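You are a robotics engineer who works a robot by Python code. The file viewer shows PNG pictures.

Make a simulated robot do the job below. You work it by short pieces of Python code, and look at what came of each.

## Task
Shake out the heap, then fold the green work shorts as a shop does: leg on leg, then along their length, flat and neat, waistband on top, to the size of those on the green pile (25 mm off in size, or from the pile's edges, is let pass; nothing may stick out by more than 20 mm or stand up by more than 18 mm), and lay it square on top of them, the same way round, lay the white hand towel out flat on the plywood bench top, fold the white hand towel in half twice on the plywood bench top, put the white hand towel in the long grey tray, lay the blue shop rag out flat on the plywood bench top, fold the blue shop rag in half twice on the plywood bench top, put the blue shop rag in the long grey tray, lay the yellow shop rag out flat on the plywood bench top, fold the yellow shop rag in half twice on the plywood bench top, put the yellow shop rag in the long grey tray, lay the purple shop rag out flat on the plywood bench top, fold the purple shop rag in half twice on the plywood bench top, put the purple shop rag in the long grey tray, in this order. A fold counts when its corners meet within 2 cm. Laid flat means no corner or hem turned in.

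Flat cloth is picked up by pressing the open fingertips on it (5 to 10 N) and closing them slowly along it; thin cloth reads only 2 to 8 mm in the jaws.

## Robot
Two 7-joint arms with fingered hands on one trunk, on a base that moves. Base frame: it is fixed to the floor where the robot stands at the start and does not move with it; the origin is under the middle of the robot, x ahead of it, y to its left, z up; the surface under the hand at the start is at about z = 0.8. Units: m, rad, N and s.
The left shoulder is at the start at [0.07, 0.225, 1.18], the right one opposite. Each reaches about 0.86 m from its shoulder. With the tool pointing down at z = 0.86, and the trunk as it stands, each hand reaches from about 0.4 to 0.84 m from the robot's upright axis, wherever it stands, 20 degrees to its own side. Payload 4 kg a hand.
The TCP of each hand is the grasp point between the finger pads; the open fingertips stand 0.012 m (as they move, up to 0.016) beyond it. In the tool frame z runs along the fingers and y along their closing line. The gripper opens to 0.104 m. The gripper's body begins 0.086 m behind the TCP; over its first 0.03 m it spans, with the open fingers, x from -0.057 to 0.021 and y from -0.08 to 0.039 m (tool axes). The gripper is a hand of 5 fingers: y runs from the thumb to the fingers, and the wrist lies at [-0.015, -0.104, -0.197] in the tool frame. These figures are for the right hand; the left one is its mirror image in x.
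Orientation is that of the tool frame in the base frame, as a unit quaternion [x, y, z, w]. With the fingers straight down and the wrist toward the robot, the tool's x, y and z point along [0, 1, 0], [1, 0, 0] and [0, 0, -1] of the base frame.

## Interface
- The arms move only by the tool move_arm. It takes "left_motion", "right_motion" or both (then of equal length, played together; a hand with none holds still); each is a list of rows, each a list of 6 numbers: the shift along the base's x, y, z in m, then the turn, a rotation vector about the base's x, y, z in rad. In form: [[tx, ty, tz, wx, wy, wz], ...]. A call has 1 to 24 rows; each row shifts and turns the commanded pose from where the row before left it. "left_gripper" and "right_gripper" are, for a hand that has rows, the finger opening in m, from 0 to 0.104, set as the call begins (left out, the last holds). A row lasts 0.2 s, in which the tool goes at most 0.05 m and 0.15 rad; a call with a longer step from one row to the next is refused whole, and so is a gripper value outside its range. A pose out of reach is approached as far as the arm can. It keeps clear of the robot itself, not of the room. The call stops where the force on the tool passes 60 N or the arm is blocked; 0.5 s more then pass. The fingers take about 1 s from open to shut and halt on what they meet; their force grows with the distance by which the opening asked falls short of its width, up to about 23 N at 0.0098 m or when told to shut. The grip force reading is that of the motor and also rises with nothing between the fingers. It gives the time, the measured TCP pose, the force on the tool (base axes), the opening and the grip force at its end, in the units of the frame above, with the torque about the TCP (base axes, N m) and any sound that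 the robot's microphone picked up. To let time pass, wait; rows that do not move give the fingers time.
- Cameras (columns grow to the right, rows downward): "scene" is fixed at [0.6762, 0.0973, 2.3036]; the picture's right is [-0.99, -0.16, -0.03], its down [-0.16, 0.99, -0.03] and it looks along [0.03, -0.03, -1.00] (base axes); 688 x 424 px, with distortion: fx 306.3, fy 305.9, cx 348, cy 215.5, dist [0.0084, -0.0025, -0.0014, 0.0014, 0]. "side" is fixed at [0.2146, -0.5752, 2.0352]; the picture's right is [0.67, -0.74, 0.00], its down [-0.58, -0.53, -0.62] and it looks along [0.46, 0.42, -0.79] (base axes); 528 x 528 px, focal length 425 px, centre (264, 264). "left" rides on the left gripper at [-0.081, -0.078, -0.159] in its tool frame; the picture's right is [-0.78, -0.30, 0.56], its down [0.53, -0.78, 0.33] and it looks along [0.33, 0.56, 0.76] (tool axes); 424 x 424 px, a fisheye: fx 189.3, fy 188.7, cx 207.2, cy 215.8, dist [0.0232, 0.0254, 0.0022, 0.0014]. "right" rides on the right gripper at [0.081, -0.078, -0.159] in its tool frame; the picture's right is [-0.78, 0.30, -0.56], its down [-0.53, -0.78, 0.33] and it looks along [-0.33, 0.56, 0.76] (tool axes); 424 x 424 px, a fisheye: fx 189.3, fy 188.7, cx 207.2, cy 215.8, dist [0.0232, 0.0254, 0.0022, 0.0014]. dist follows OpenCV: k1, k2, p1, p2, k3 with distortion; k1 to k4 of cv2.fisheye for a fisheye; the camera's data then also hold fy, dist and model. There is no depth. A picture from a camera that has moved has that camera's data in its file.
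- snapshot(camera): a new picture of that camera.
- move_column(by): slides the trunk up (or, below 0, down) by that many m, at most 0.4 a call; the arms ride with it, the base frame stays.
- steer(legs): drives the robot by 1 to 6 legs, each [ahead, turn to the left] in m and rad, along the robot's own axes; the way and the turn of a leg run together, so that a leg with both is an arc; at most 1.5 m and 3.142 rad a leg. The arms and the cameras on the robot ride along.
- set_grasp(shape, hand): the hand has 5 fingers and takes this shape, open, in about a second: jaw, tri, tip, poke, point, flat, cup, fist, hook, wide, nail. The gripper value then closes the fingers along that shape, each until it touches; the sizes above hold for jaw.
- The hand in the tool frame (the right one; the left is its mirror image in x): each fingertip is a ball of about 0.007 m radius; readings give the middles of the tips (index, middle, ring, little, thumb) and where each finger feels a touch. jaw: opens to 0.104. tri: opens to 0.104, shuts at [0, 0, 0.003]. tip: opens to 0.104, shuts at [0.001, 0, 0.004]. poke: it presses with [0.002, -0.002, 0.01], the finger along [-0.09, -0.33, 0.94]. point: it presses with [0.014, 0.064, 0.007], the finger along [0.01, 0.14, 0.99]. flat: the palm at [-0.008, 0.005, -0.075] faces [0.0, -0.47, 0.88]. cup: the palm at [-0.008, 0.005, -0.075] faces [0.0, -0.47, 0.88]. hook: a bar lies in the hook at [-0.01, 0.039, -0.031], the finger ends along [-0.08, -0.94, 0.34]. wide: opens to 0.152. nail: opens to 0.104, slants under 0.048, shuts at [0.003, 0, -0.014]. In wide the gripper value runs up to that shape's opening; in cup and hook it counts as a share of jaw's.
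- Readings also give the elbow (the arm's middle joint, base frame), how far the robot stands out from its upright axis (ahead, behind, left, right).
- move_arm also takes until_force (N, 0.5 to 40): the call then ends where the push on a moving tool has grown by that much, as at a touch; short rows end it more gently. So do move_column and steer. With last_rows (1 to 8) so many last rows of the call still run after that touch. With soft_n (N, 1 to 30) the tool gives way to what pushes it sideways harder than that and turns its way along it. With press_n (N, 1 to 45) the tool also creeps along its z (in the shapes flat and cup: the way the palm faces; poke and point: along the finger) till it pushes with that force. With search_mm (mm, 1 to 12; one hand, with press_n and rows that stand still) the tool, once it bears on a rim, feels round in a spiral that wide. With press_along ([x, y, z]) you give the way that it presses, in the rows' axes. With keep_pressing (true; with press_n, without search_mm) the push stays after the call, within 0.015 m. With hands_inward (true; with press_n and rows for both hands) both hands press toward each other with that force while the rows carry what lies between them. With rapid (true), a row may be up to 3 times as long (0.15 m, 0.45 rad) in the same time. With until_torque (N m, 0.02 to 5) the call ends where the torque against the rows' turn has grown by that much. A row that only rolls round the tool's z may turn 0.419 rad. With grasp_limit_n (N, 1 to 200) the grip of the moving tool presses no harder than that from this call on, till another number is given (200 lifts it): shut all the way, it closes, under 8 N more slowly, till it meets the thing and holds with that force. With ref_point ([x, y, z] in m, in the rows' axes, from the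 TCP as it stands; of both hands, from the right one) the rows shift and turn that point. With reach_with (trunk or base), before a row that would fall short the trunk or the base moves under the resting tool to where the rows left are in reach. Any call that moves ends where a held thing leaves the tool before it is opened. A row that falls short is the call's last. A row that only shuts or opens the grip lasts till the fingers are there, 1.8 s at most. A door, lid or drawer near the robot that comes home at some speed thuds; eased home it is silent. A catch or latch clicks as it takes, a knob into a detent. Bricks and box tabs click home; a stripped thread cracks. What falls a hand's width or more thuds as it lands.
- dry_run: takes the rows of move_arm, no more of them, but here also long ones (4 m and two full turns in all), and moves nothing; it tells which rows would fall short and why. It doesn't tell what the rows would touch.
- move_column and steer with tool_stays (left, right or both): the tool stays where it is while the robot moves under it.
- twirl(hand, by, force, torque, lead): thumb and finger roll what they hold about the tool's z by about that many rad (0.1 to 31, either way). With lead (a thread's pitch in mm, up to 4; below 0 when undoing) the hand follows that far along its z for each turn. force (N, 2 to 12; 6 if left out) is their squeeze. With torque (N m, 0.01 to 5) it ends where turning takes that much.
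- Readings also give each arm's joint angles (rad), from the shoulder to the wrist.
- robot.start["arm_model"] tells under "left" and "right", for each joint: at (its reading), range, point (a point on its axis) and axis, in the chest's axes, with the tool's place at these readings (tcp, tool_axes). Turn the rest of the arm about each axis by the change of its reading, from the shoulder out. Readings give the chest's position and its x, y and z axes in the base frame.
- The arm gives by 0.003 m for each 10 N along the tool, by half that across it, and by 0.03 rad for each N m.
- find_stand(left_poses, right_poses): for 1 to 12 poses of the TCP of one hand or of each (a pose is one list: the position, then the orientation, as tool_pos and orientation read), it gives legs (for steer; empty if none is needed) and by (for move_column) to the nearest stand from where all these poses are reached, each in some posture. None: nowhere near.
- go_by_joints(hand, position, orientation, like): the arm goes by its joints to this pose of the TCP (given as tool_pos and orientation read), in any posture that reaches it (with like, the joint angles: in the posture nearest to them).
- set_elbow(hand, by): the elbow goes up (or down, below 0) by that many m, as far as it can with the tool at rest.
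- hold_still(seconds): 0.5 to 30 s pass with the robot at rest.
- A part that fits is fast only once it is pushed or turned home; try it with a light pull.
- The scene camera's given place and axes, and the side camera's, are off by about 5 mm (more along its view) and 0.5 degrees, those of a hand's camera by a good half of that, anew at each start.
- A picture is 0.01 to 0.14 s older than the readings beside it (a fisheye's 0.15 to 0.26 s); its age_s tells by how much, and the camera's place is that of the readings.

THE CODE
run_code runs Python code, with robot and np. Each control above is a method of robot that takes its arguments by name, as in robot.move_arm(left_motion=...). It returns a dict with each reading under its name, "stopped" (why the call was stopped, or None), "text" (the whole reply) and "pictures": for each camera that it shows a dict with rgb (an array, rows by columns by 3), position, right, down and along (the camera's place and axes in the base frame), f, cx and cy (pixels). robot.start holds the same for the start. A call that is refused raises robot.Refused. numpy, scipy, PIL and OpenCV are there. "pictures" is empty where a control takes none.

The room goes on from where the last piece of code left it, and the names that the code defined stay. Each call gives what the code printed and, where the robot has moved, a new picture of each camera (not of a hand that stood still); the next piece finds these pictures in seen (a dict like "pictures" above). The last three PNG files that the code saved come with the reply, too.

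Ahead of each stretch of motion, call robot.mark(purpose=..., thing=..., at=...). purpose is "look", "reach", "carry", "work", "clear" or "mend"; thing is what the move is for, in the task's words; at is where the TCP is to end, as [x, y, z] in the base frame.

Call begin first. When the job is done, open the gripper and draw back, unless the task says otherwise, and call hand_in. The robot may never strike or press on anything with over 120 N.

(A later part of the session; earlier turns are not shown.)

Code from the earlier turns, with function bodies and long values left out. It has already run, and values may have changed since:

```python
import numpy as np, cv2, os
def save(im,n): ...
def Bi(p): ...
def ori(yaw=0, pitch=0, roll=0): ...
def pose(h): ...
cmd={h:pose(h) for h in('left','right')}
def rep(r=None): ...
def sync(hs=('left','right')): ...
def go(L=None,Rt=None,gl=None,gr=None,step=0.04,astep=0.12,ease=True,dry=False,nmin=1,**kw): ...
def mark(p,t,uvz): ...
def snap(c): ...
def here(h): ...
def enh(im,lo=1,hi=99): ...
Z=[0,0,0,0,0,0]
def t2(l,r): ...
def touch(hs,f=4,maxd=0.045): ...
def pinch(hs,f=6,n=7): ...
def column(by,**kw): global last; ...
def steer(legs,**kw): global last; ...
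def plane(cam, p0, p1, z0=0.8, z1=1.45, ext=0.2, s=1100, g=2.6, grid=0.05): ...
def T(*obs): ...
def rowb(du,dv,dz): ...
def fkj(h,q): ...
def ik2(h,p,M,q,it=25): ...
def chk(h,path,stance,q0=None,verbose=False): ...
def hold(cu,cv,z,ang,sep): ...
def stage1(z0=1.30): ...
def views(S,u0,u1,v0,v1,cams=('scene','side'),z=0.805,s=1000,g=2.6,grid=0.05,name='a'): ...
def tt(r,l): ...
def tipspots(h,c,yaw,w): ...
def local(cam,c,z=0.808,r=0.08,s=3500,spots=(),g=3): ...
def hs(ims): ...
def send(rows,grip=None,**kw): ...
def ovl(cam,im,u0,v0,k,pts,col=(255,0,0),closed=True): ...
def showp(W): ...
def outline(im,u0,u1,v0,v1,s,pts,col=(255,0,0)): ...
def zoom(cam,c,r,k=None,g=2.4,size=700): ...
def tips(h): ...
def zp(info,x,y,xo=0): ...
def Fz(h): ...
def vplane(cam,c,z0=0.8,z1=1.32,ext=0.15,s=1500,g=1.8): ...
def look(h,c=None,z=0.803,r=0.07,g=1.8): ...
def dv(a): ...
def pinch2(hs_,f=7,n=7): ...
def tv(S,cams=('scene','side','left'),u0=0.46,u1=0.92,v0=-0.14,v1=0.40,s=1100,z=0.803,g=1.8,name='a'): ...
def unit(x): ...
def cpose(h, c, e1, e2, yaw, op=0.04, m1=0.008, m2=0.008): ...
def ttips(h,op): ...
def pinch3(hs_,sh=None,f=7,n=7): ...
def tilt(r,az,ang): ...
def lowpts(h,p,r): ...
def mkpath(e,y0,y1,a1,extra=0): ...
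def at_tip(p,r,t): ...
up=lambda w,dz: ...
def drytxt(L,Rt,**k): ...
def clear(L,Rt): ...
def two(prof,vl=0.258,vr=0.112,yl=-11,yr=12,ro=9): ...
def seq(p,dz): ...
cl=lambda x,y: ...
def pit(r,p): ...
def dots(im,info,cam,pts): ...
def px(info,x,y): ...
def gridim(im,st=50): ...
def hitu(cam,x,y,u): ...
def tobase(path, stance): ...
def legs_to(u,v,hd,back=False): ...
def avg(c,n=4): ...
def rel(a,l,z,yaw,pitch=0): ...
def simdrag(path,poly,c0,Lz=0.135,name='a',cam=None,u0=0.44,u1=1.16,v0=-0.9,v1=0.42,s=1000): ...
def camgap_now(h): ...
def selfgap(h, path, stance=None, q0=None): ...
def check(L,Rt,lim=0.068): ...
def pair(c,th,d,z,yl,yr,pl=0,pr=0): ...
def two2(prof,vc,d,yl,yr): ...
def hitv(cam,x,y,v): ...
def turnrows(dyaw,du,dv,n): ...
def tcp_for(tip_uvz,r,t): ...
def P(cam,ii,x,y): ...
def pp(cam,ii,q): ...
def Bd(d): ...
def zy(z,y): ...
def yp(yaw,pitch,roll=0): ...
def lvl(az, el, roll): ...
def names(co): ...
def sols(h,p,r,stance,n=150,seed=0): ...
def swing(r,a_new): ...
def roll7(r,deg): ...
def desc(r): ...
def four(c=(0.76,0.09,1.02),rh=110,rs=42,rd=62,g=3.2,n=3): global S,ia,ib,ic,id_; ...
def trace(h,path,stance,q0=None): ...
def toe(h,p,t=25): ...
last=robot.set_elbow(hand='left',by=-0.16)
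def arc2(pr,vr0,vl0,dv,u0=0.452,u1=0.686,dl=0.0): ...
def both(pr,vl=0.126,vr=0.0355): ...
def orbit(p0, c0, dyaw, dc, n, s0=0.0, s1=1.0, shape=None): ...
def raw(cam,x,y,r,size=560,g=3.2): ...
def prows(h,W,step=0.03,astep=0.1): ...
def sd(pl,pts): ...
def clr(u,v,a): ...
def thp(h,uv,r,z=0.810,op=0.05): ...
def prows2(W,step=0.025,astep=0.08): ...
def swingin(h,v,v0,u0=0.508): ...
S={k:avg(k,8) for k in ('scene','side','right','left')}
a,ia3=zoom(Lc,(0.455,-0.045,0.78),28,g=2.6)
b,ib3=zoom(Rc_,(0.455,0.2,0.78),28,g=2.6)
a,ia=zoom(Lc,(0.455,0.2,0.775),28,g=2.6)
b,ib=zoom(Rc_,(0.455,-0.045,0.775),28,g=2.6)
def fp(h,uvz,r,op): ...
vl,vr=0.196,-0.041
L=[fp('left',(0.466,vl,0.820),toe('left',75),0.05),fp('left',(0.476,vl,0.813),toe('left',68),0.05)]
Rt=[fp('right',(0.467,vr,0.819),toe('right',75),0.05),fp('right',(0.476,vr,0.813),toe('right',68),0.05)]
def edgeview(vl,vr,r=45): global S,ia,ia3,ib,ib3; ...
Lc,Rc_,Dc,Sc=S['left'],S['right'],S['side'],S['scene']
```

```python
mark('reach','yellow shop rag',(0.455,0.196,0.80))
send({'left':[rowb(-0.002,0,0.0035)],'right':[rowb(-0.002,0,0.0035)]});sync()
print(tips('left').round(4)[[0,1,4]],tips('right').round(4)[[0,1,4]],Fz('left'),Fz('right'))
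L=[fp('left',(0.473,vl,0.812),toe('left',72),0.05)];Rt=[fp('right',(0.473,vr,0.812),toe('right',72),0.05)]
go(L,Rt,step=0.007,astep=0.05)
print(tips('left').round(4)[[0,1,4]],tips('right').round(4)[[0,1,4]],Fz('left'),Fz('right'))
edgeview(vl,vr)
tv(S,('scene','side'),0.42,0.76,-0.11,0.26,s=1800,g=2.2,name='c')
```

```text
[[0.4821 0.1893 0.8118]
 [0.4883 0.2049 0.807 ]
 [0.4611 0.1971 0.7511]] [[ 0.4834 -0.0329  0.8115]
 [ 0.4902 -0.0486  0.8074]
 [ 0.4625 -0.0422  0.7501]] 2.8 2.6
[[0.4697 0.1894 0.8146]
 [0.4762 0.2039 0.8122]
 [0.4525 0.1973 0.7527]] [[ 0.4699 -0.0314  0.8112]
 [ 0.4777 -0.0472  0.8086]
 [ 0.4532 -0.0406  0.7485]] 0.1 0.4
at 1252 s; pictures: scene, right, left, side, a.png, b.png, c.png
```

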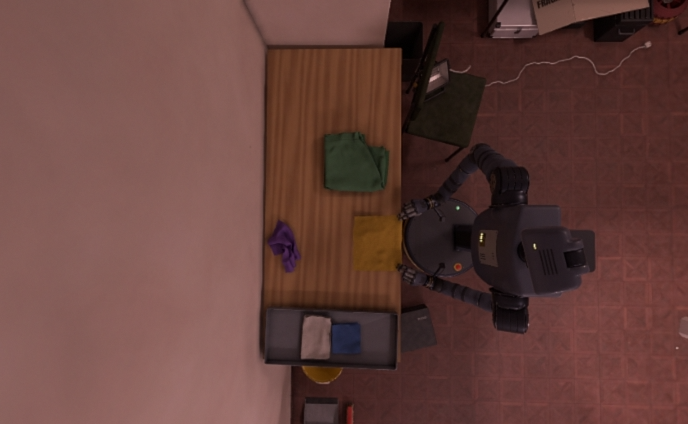

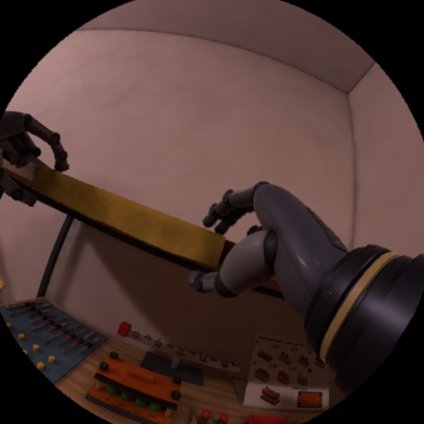

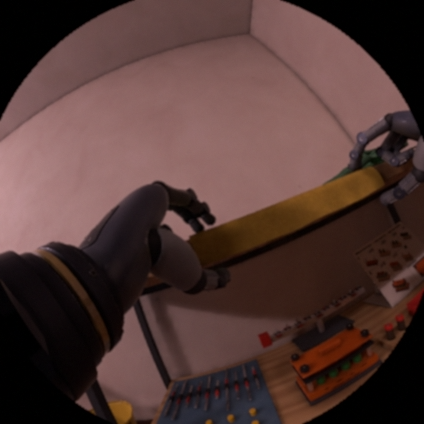

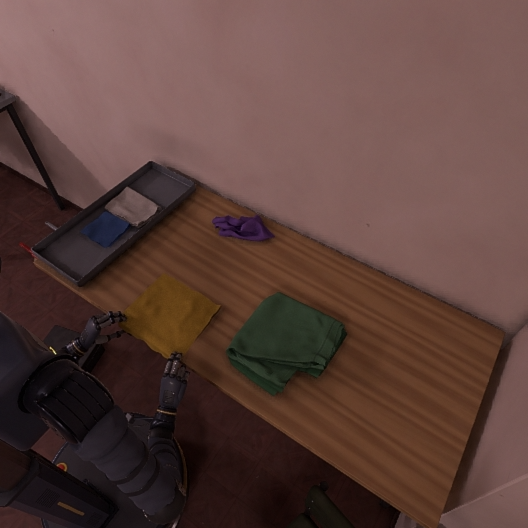

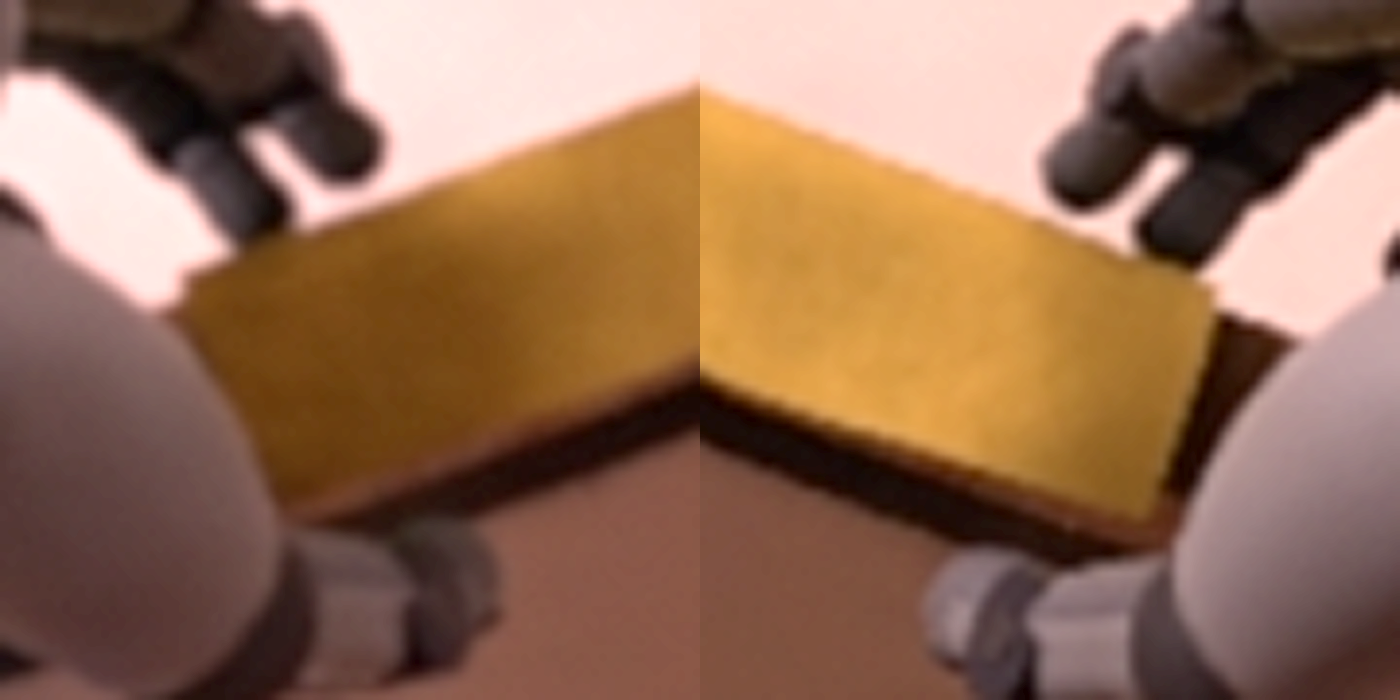

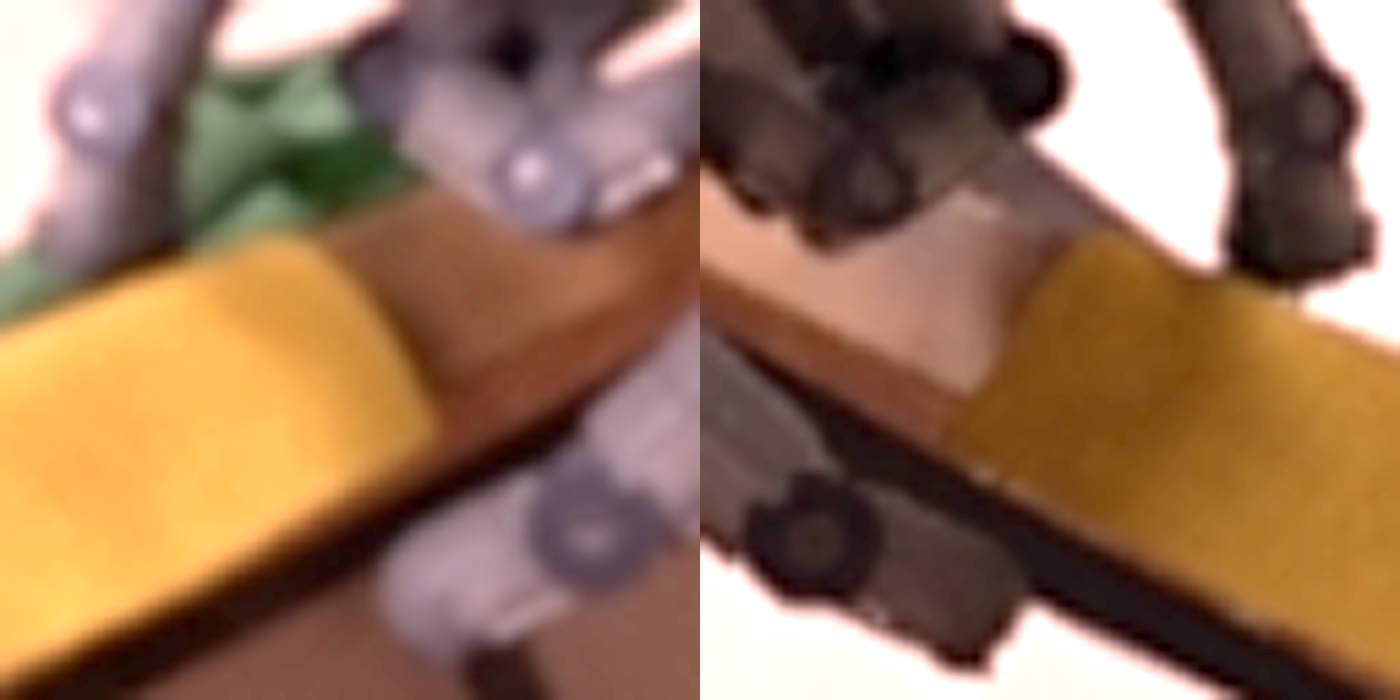

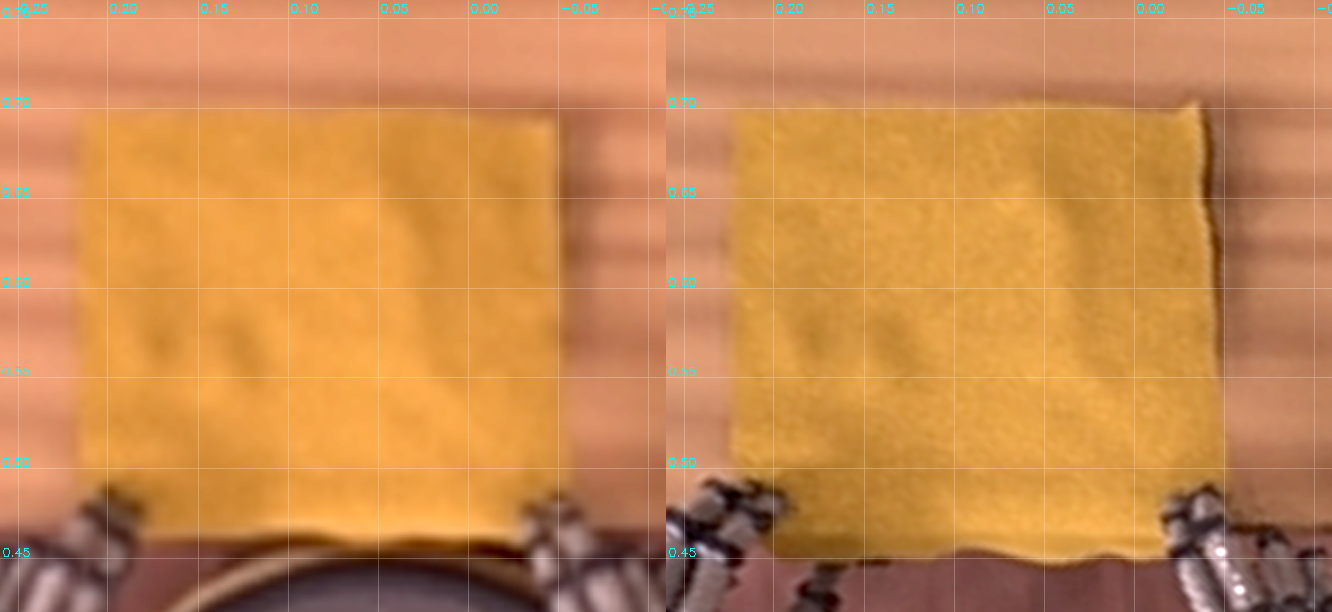

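```python
mark('mend','yellow shop rag',(0.476,0.199,0.79))
send({'left':[rowb(0,0,-0.004)]+[Z]*3,'right':[rowb(0,0,-0.001)]+[Z]*3},press_n=3,press_along=[0,0,-1]);print(Fz('left'),Fz('right'));t0=[tips(h)[1].copy() for h in ('left','right')]
send({'left':[rowb(0.0045,0,0)]*4,'right':[rowb(0.004,0,0)]*4},press_n=3,press_along=[0,0,-1]);print([(tips(h)[1]-t).round(4) for h,t in zip(('left','right'),t0)],last['left_contact_force'],last['right_contact_force'])
send({'left':[rowb(-0.001,0,0.006),rowb(0,0,0.005)],'right':[rowb(0,0,0.006),rowb(0,0,0.005)]});sync()
print(tips('left').round(4)[[0,1,4]],tips('right').round(4)[[0,1,4]],Fz('left'),Fz('right'))
edgeview(vl,vr)
tv(S,('scene','side'),0.42,0.76,-0.11,0.26,s=1800,g=2.2,name='c')
```

```text
2.7 1.5
[array([ 0.0078,  0.0008, -0.    ]), array([ 0.0111, -0.0004, -0.0023])] [-13.6, -3.2, 7.4] [-4.1, 0.0, 2.8]
[[0.4843 0.189  0.8189]
 [0.4913 0.2042 0.8155]
 [0.467  0.1975 0.7572]] [[ 0.4859 -0.0323  0.8179]
 [ 0.4929 -0.0484  0.8142]
 [ 0.4691 -0.0415  0.7552]] 1.5 0.6
at 1256 s; pictures: scene, right, left, side, a.png, b.png, c.png
```

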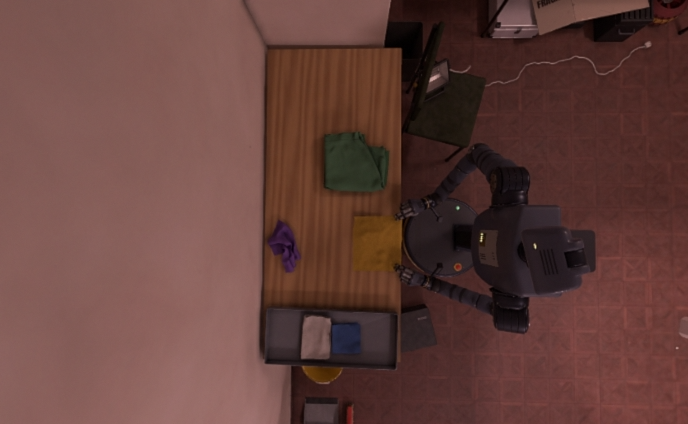

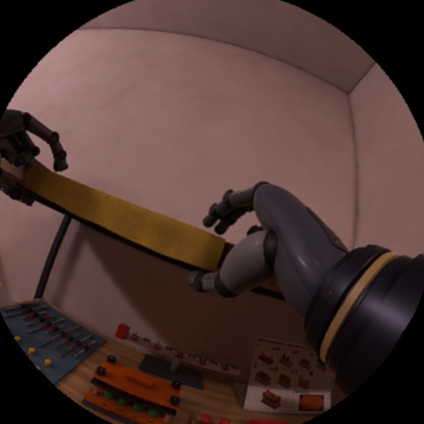

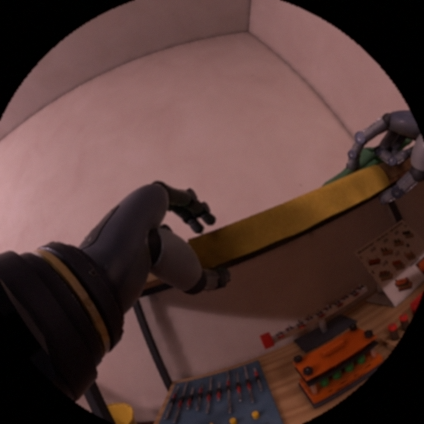

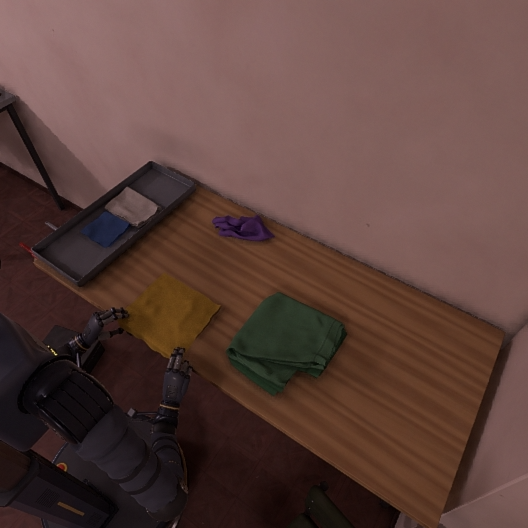

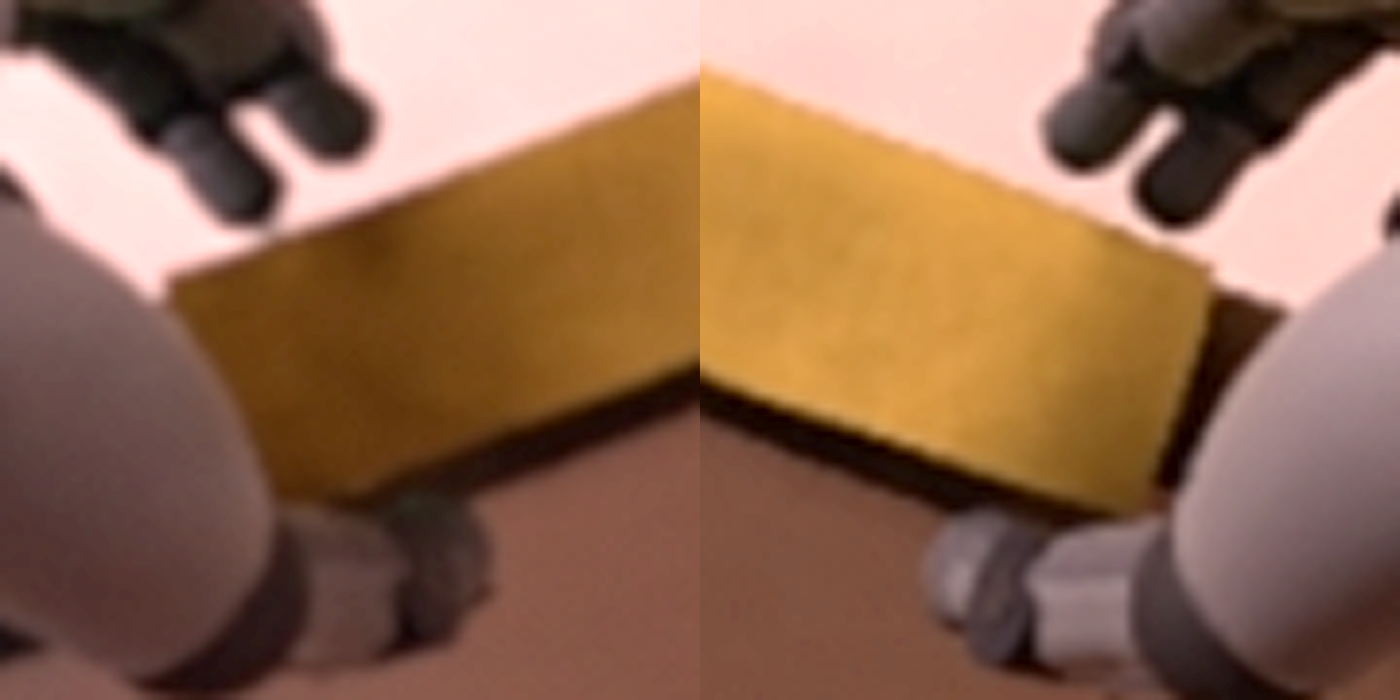

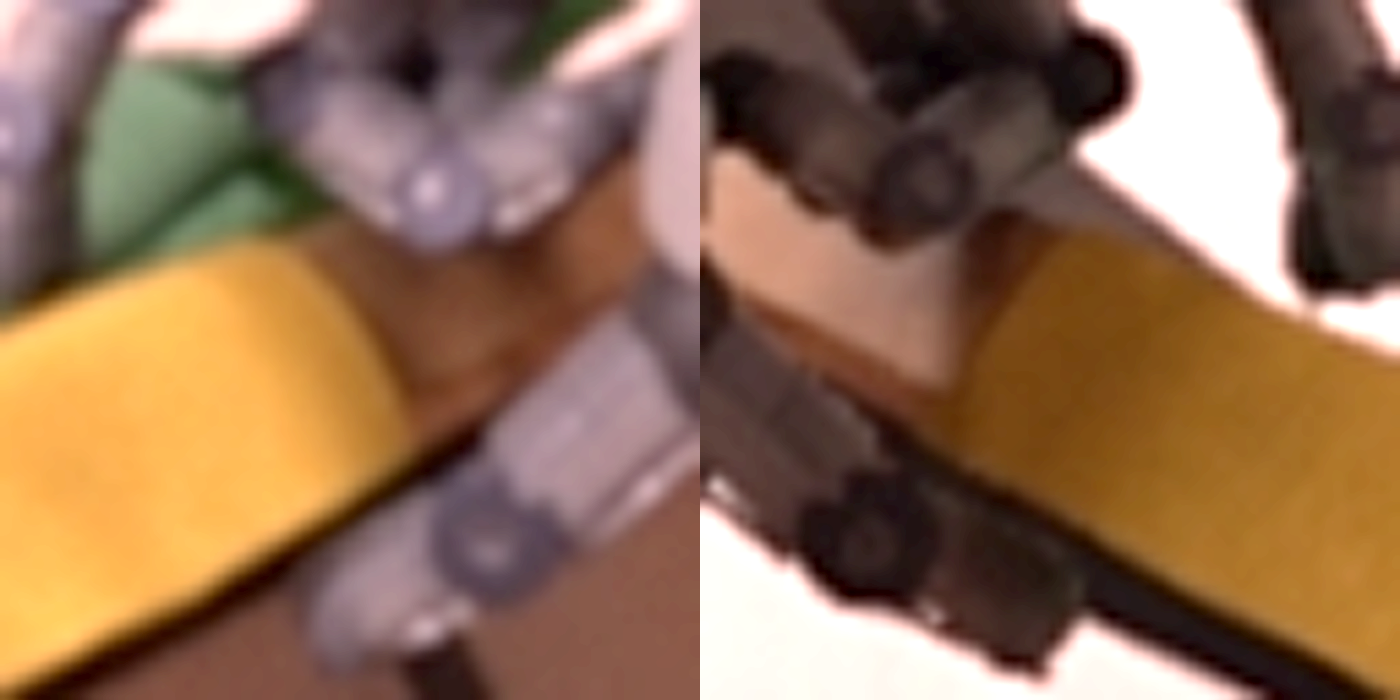

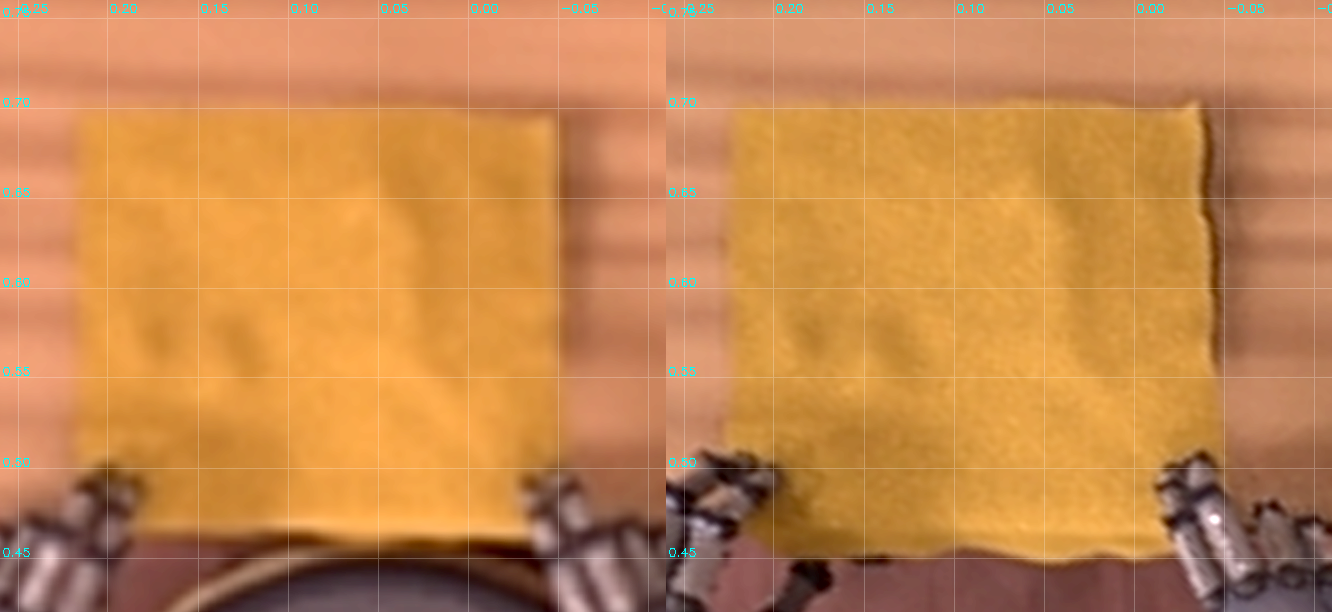

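```python
pl=Bi(cmd['left'][0]);pr=Bi(cmd['right'][0])
Rt=[((0.44,-0.05,pr[2]),toe('right',72)),((0.412,-0.055,0.81),toe('right',66)),((0.43,-0.04,0.86),toe('right',45)),((0.55,0.02,0.885),ori(28,12)),((0.655,0.075,0.845),ori(30)),((0.657,0.075,0.818),ori(30))]
L=[((0.4605,0.197,pl[2]),toe('left',72))]+[((0.4565,0.196,0.790),toe('left',80))]*5
if check(L,Rt):
    mark('mend','yellow shop rag',(0.671,0.075,0.813))
    go(L,Rt,gr=0.05,step=0.03,astep=0.13)
    send({'right':[Z]*5},press_n=3);print(Fz('right'))
    send({'right':[rowb(0.0037,0,0)]*4+[Z]},press_n=3);rep();print(tips('left').round(4)[[0,1,4]])
S={k:avg(k,5) for k in ('scene','side','right','left')}
a,ia=zoom(S['left'],(0.452,0.14,0.785),90,g=2.0);b,ib=zoom(S['right'],(0.47,0.08,0.8),100,g=2.0);save(hs([a,b]),'a')
tv(S,('scene','side'),0.42,0.76,-0.11,0.26,s=1800,g=2.2,name='c')
```

```text
every row is in reach | left cam/forearm [0.107, 0.107, 0.107, 0.107, 0.107, 0.107] | right cam/forearm [0.107, 0.107, 0.107, 0.107, 0.107, 0.107] | hands 0.181
1.9
t 1263.1 stopped None base [0.0815, 0.0833, 0.16] chest z 1.2468
  left uvz [0.4593 0.1974 0.7895] yaw 1 z [ 0.89 -0.43 -0.16] F [0.2, -0.5, -0.4] w 0.0496 g 0.1 q [-0.38  0.19 -0.29  1.26 -0.03  1.21  0.19] el [0.06 0.35 0.94]
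  right uvz [0.6726 0.0766 0.813 ] yaw 30 z [-0.    0.01 -1.  ] F [-1.5, -0.7, 3.2] w 0.0495 g 0.1 q [ 0.8   0.32 -1.18  1.42  0.53 -0.97  0.54] el [ 0.4  -0.23  1.03]
[[0.4648 0.1884 0.8211]
 [0.4721 0.2042 0.8204]
 [0.4563 0.1962 0.7575]]
at 1264 s; pictures: scene, right, left, side, a.png, c.png
```

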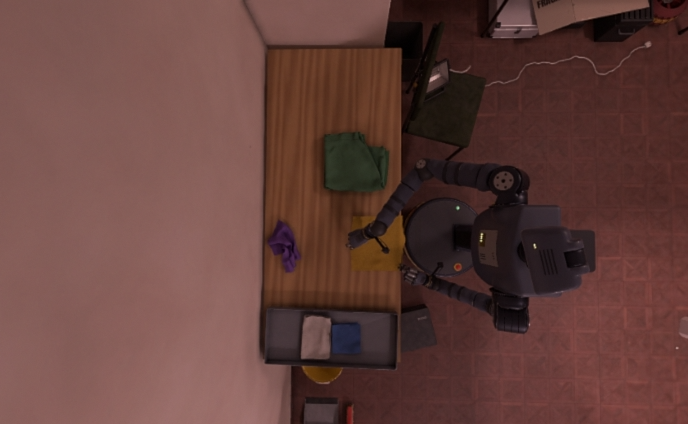

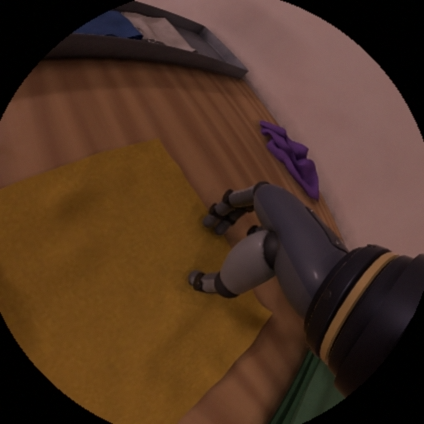

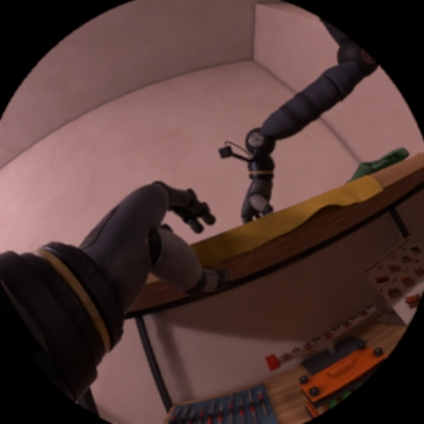

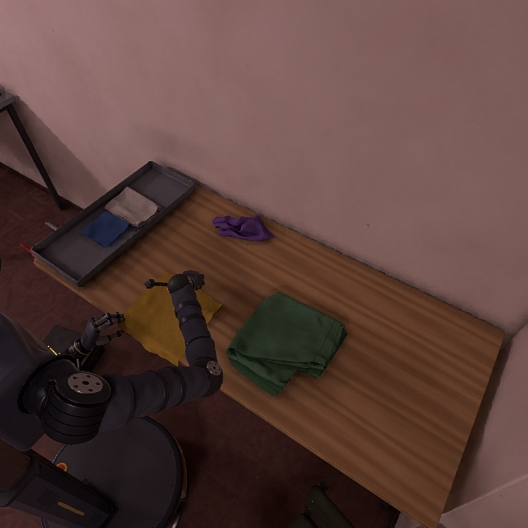

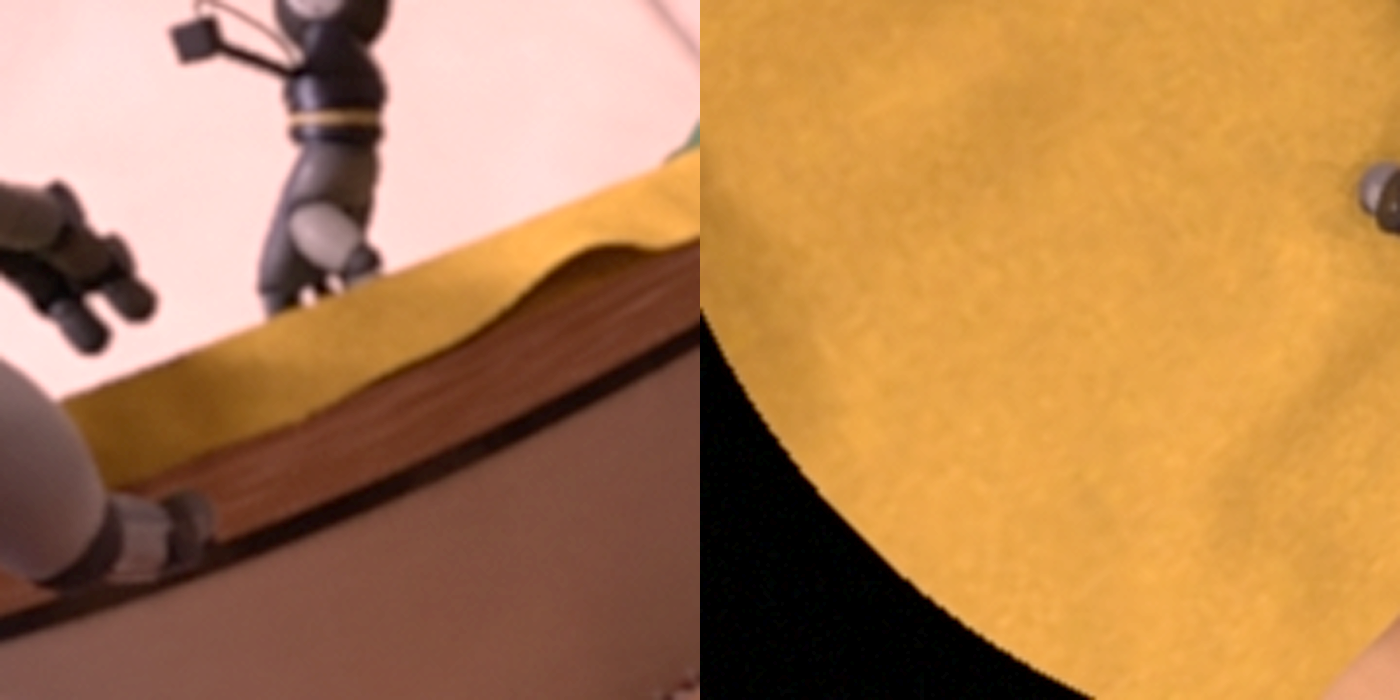

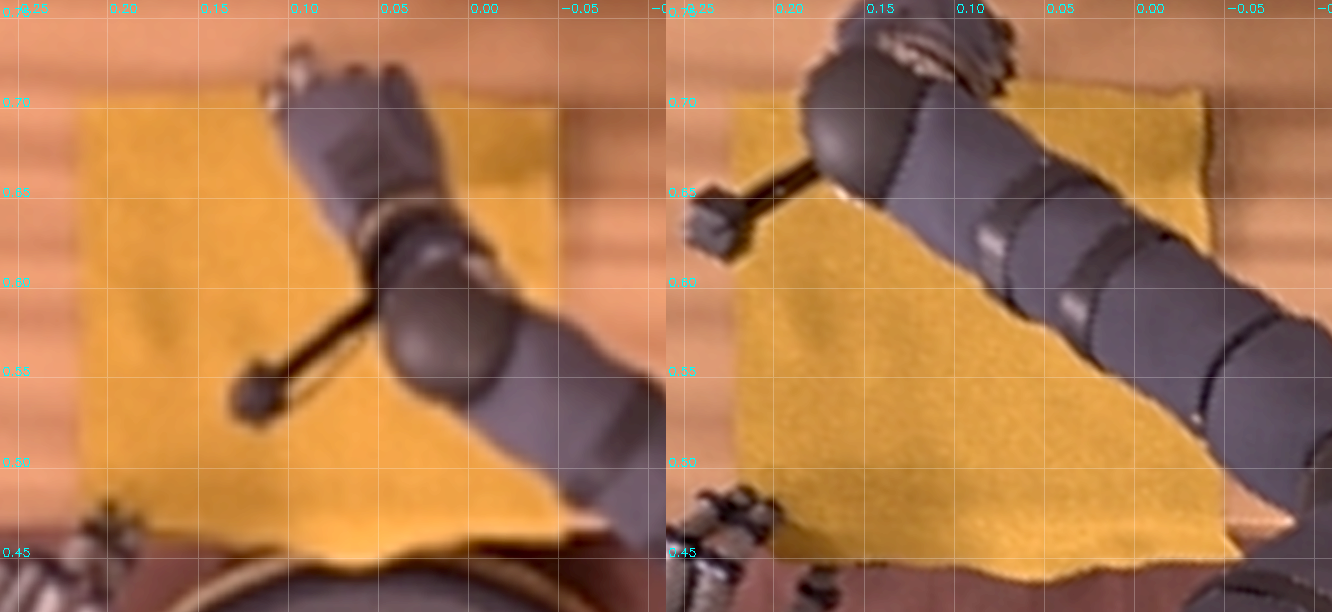

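```python
send({'right':[rowb(0.003,0,0)]*3+[Z]},press_n=3);rep()
S={k:avg(k,5) for k in ('scene','side','right','left')}
a,ia=zoom(S['left'],(0.452,0.19,0.785),45,g=2.0);b,ia3=zoom(S['left'],(0.455,-0.02,0.79),40,g=2.0);save(hs([a,b]),'a')
a,ic=zoom(S['side'],(0.455,0.2,0.79),16,g=2.2);b,id_=zoom(S['side'],(0.455,-0.04,0.79),16,g=2.2);save(hs([a,b]),'b')
tv(S,('scene','side'),0.42,0.76,-0.11,0.26,s=1800,g=2.2,name='c')
```

```text
t 1264.8 stopped None base [0.0815, 0.0833, 0.16] chest z 1.2468
  left uvz [0.4593 0.1974 0.7896] yaw 1 z [ 0.89 -0.43 -0.16] F [-0.6, 0.2, 0.8] w 0.0496 g 0.0 q [-0.38  0.19 -0.29  1.26 -0.03  1.21  0.19] el [0.06 0.35 0.94]
  right uvz [0.6803 0.0754 0.8119] yaw 30 z [ 0.    0.01 -1.  ] F [0.8, 0.0, 2.8] w 0.0505 g 0.0 q [ 0.82  0.3  -1.17  1.38  0.55 -0.95  0.52] el [ 0.41 -0.23  1.03]
at 1265 s; pictures: scene, right, side, a.png, b.png, c.png
```

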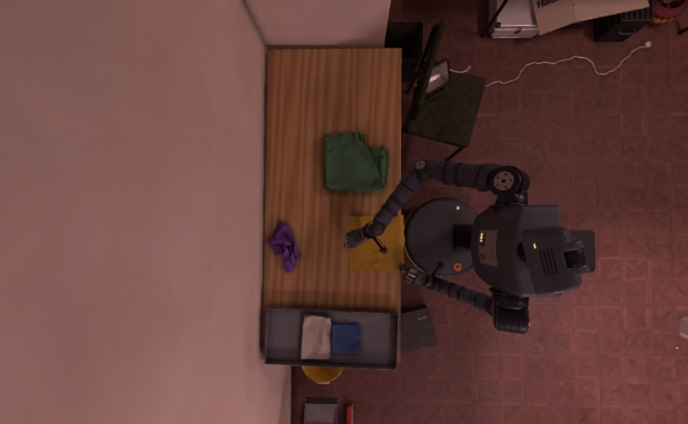

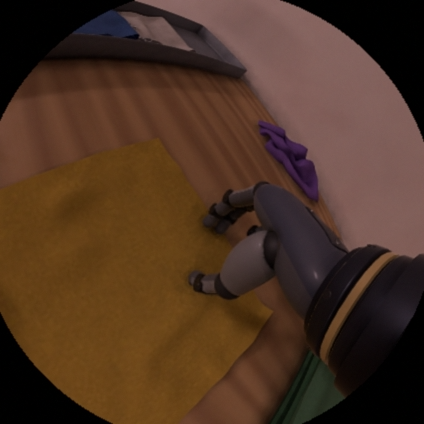

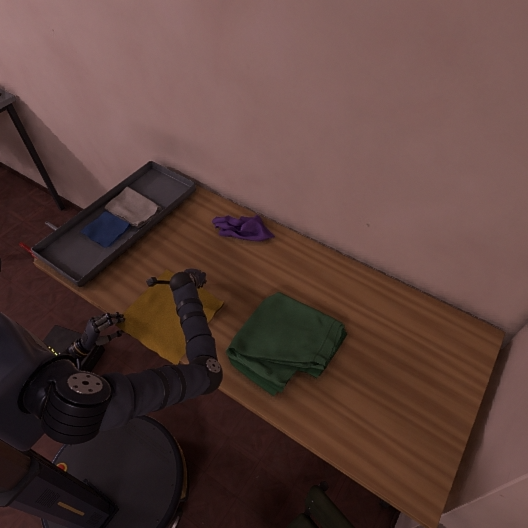

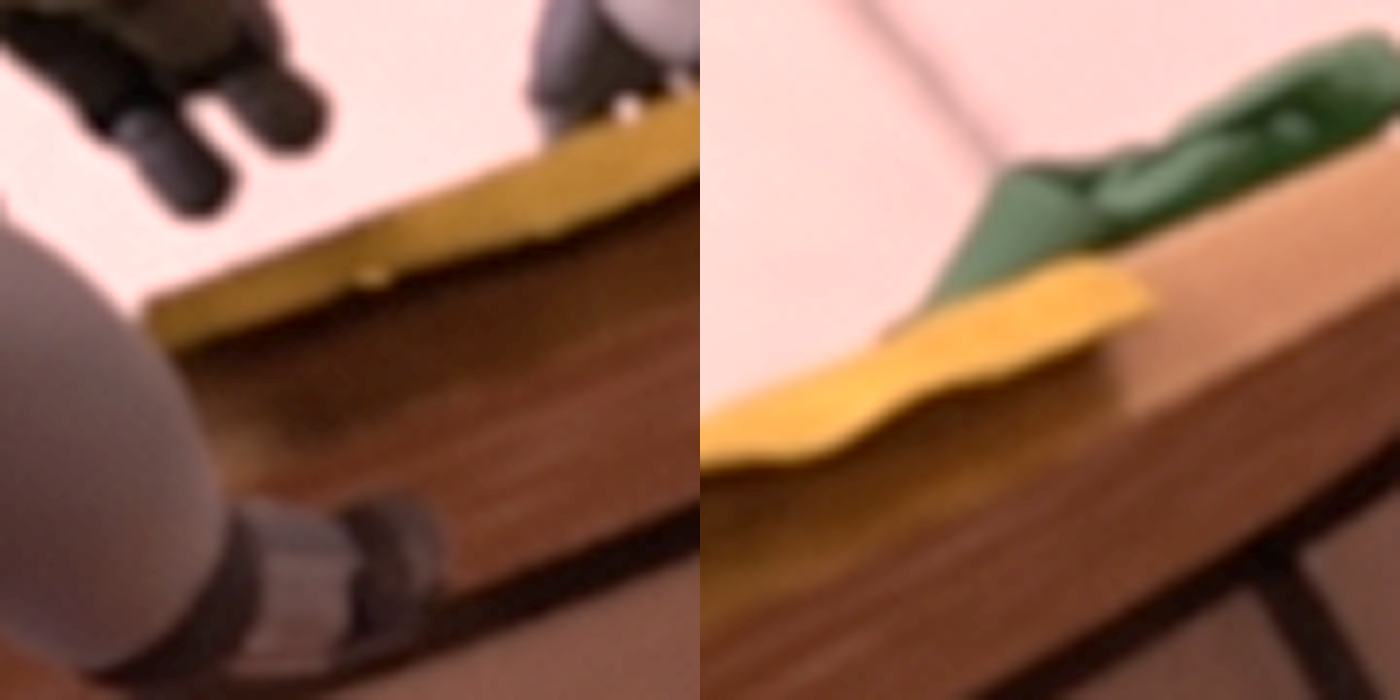

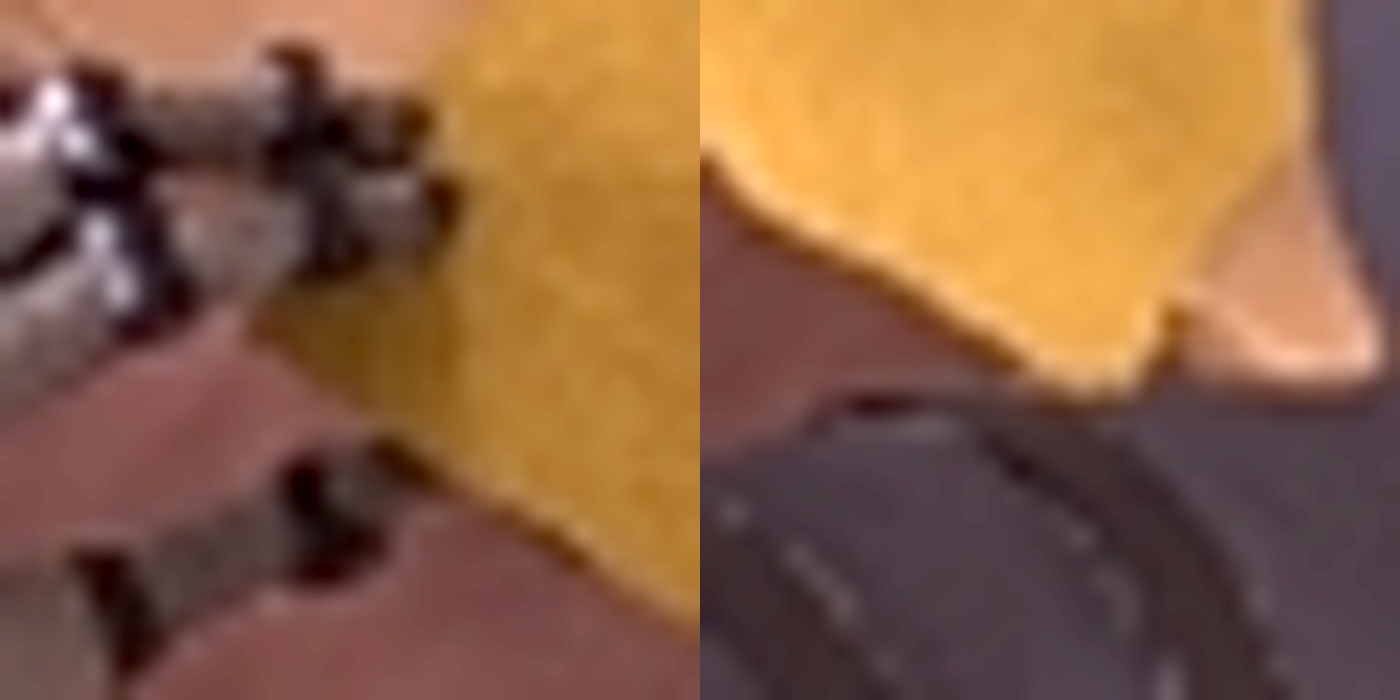

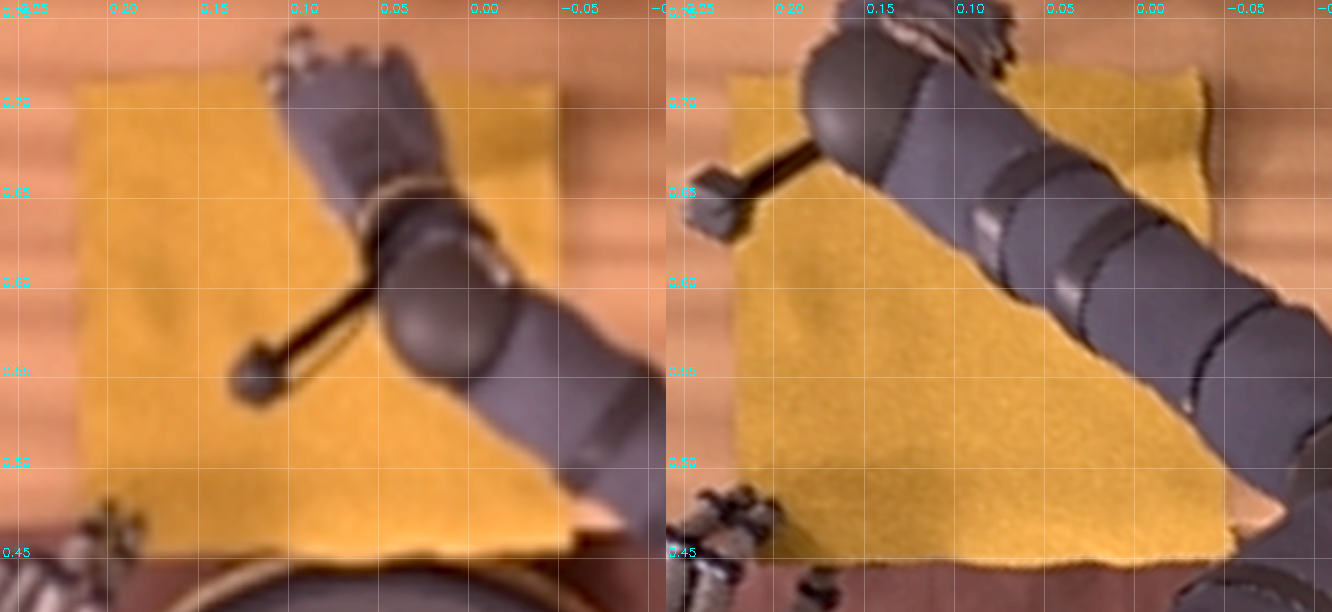

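```python
def tp(h,uvz,r,op): return (tuple(tcp_for(uvz,r,ttips(h,op)[2])),r)
sync()
mark('reach','yellow shop rag',(0.454,0.197,0.807))
go([tp('left',(0.4540,0.196,0.765),toe('left',80),0.05),tp('left',(0.4545,0.196,0.779),toe('left',80),0.05)],None,gl=0.026,step=0.008)
print(tips('left').round(4)[[0,1,4]],last['left_contact_force'])
send({'right':[rowb(-0.003,0,0)]*2+[Z]},press_n=3)
pl=Bi(cmd['left'][0]);d=np.array([0.4535,0.197,0.8075])-pl
send({'left':[rowb(*d/2)]*2+[Z]*7},{'left':0.0},grasp_limit_n=8);rep();print(tips('left').round(4)[[0,1,4]])
S={k:avg(k,5) for k in ('scene','side','right','left')}
a,ia=zoom(S['left'],(0.452,0.19,0.80),45,g=2.0);b,ia3=zoom(S['left'],(0.455,-0.02,0.79),40,g=2.0);save(hs([a,b]),'a')
a,ic=zoom(S['side'],(0.455,0.2,0.80),16,g=2.2);b,id_=zoom(S['scene'],(0.455,0.2,0.80),12,g=2.2);save(hs([a,b]),'b')
tv(S,('scene','side'),0.42,0.76,-0.11,0.26,s=1800,g=2.2,name='c')
```

```text
[[0.4608 0.1857 0.8266]
 [0.4681 0.2016 0.827 ]
 [0.4557 0.1925 0.7762]] [-0.4, -1.0, -9.4]
t 1269.5 stopped None base [0.0815, 0.0833, 0.16] chest z 1.2471
  left uvz [0.4519 0.1986 0.8109] yaw 1 z [ 0.89 -0.43 -0.15] F [-4.5, 1.2, 0.3] w 0.0 g 1.7 q [-0.43  0.23 -0.3   1.38  0.    1.16  0.16] el [0.05 0.36 0.95]
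  right uvz [0.6747 0.0762 0.8123] yaw 30 z [-0.    0.01 -1.  ] F [0.6, -0.3, 1.4] w 0.0503 g 0.1 q [ 0.81  0.31 -1.17  1.4   0.54 -0.96  0.53] el [ 0.4  -0.23  1.03]
[[0.4514 0.1879 0.8139]
 [0.4601 0.2051 0.8144]
 [0.4541 0.1953 0.8008]]
at 1271 s; pictures: scene, right, left, side, a.png, b.png, c.png
```

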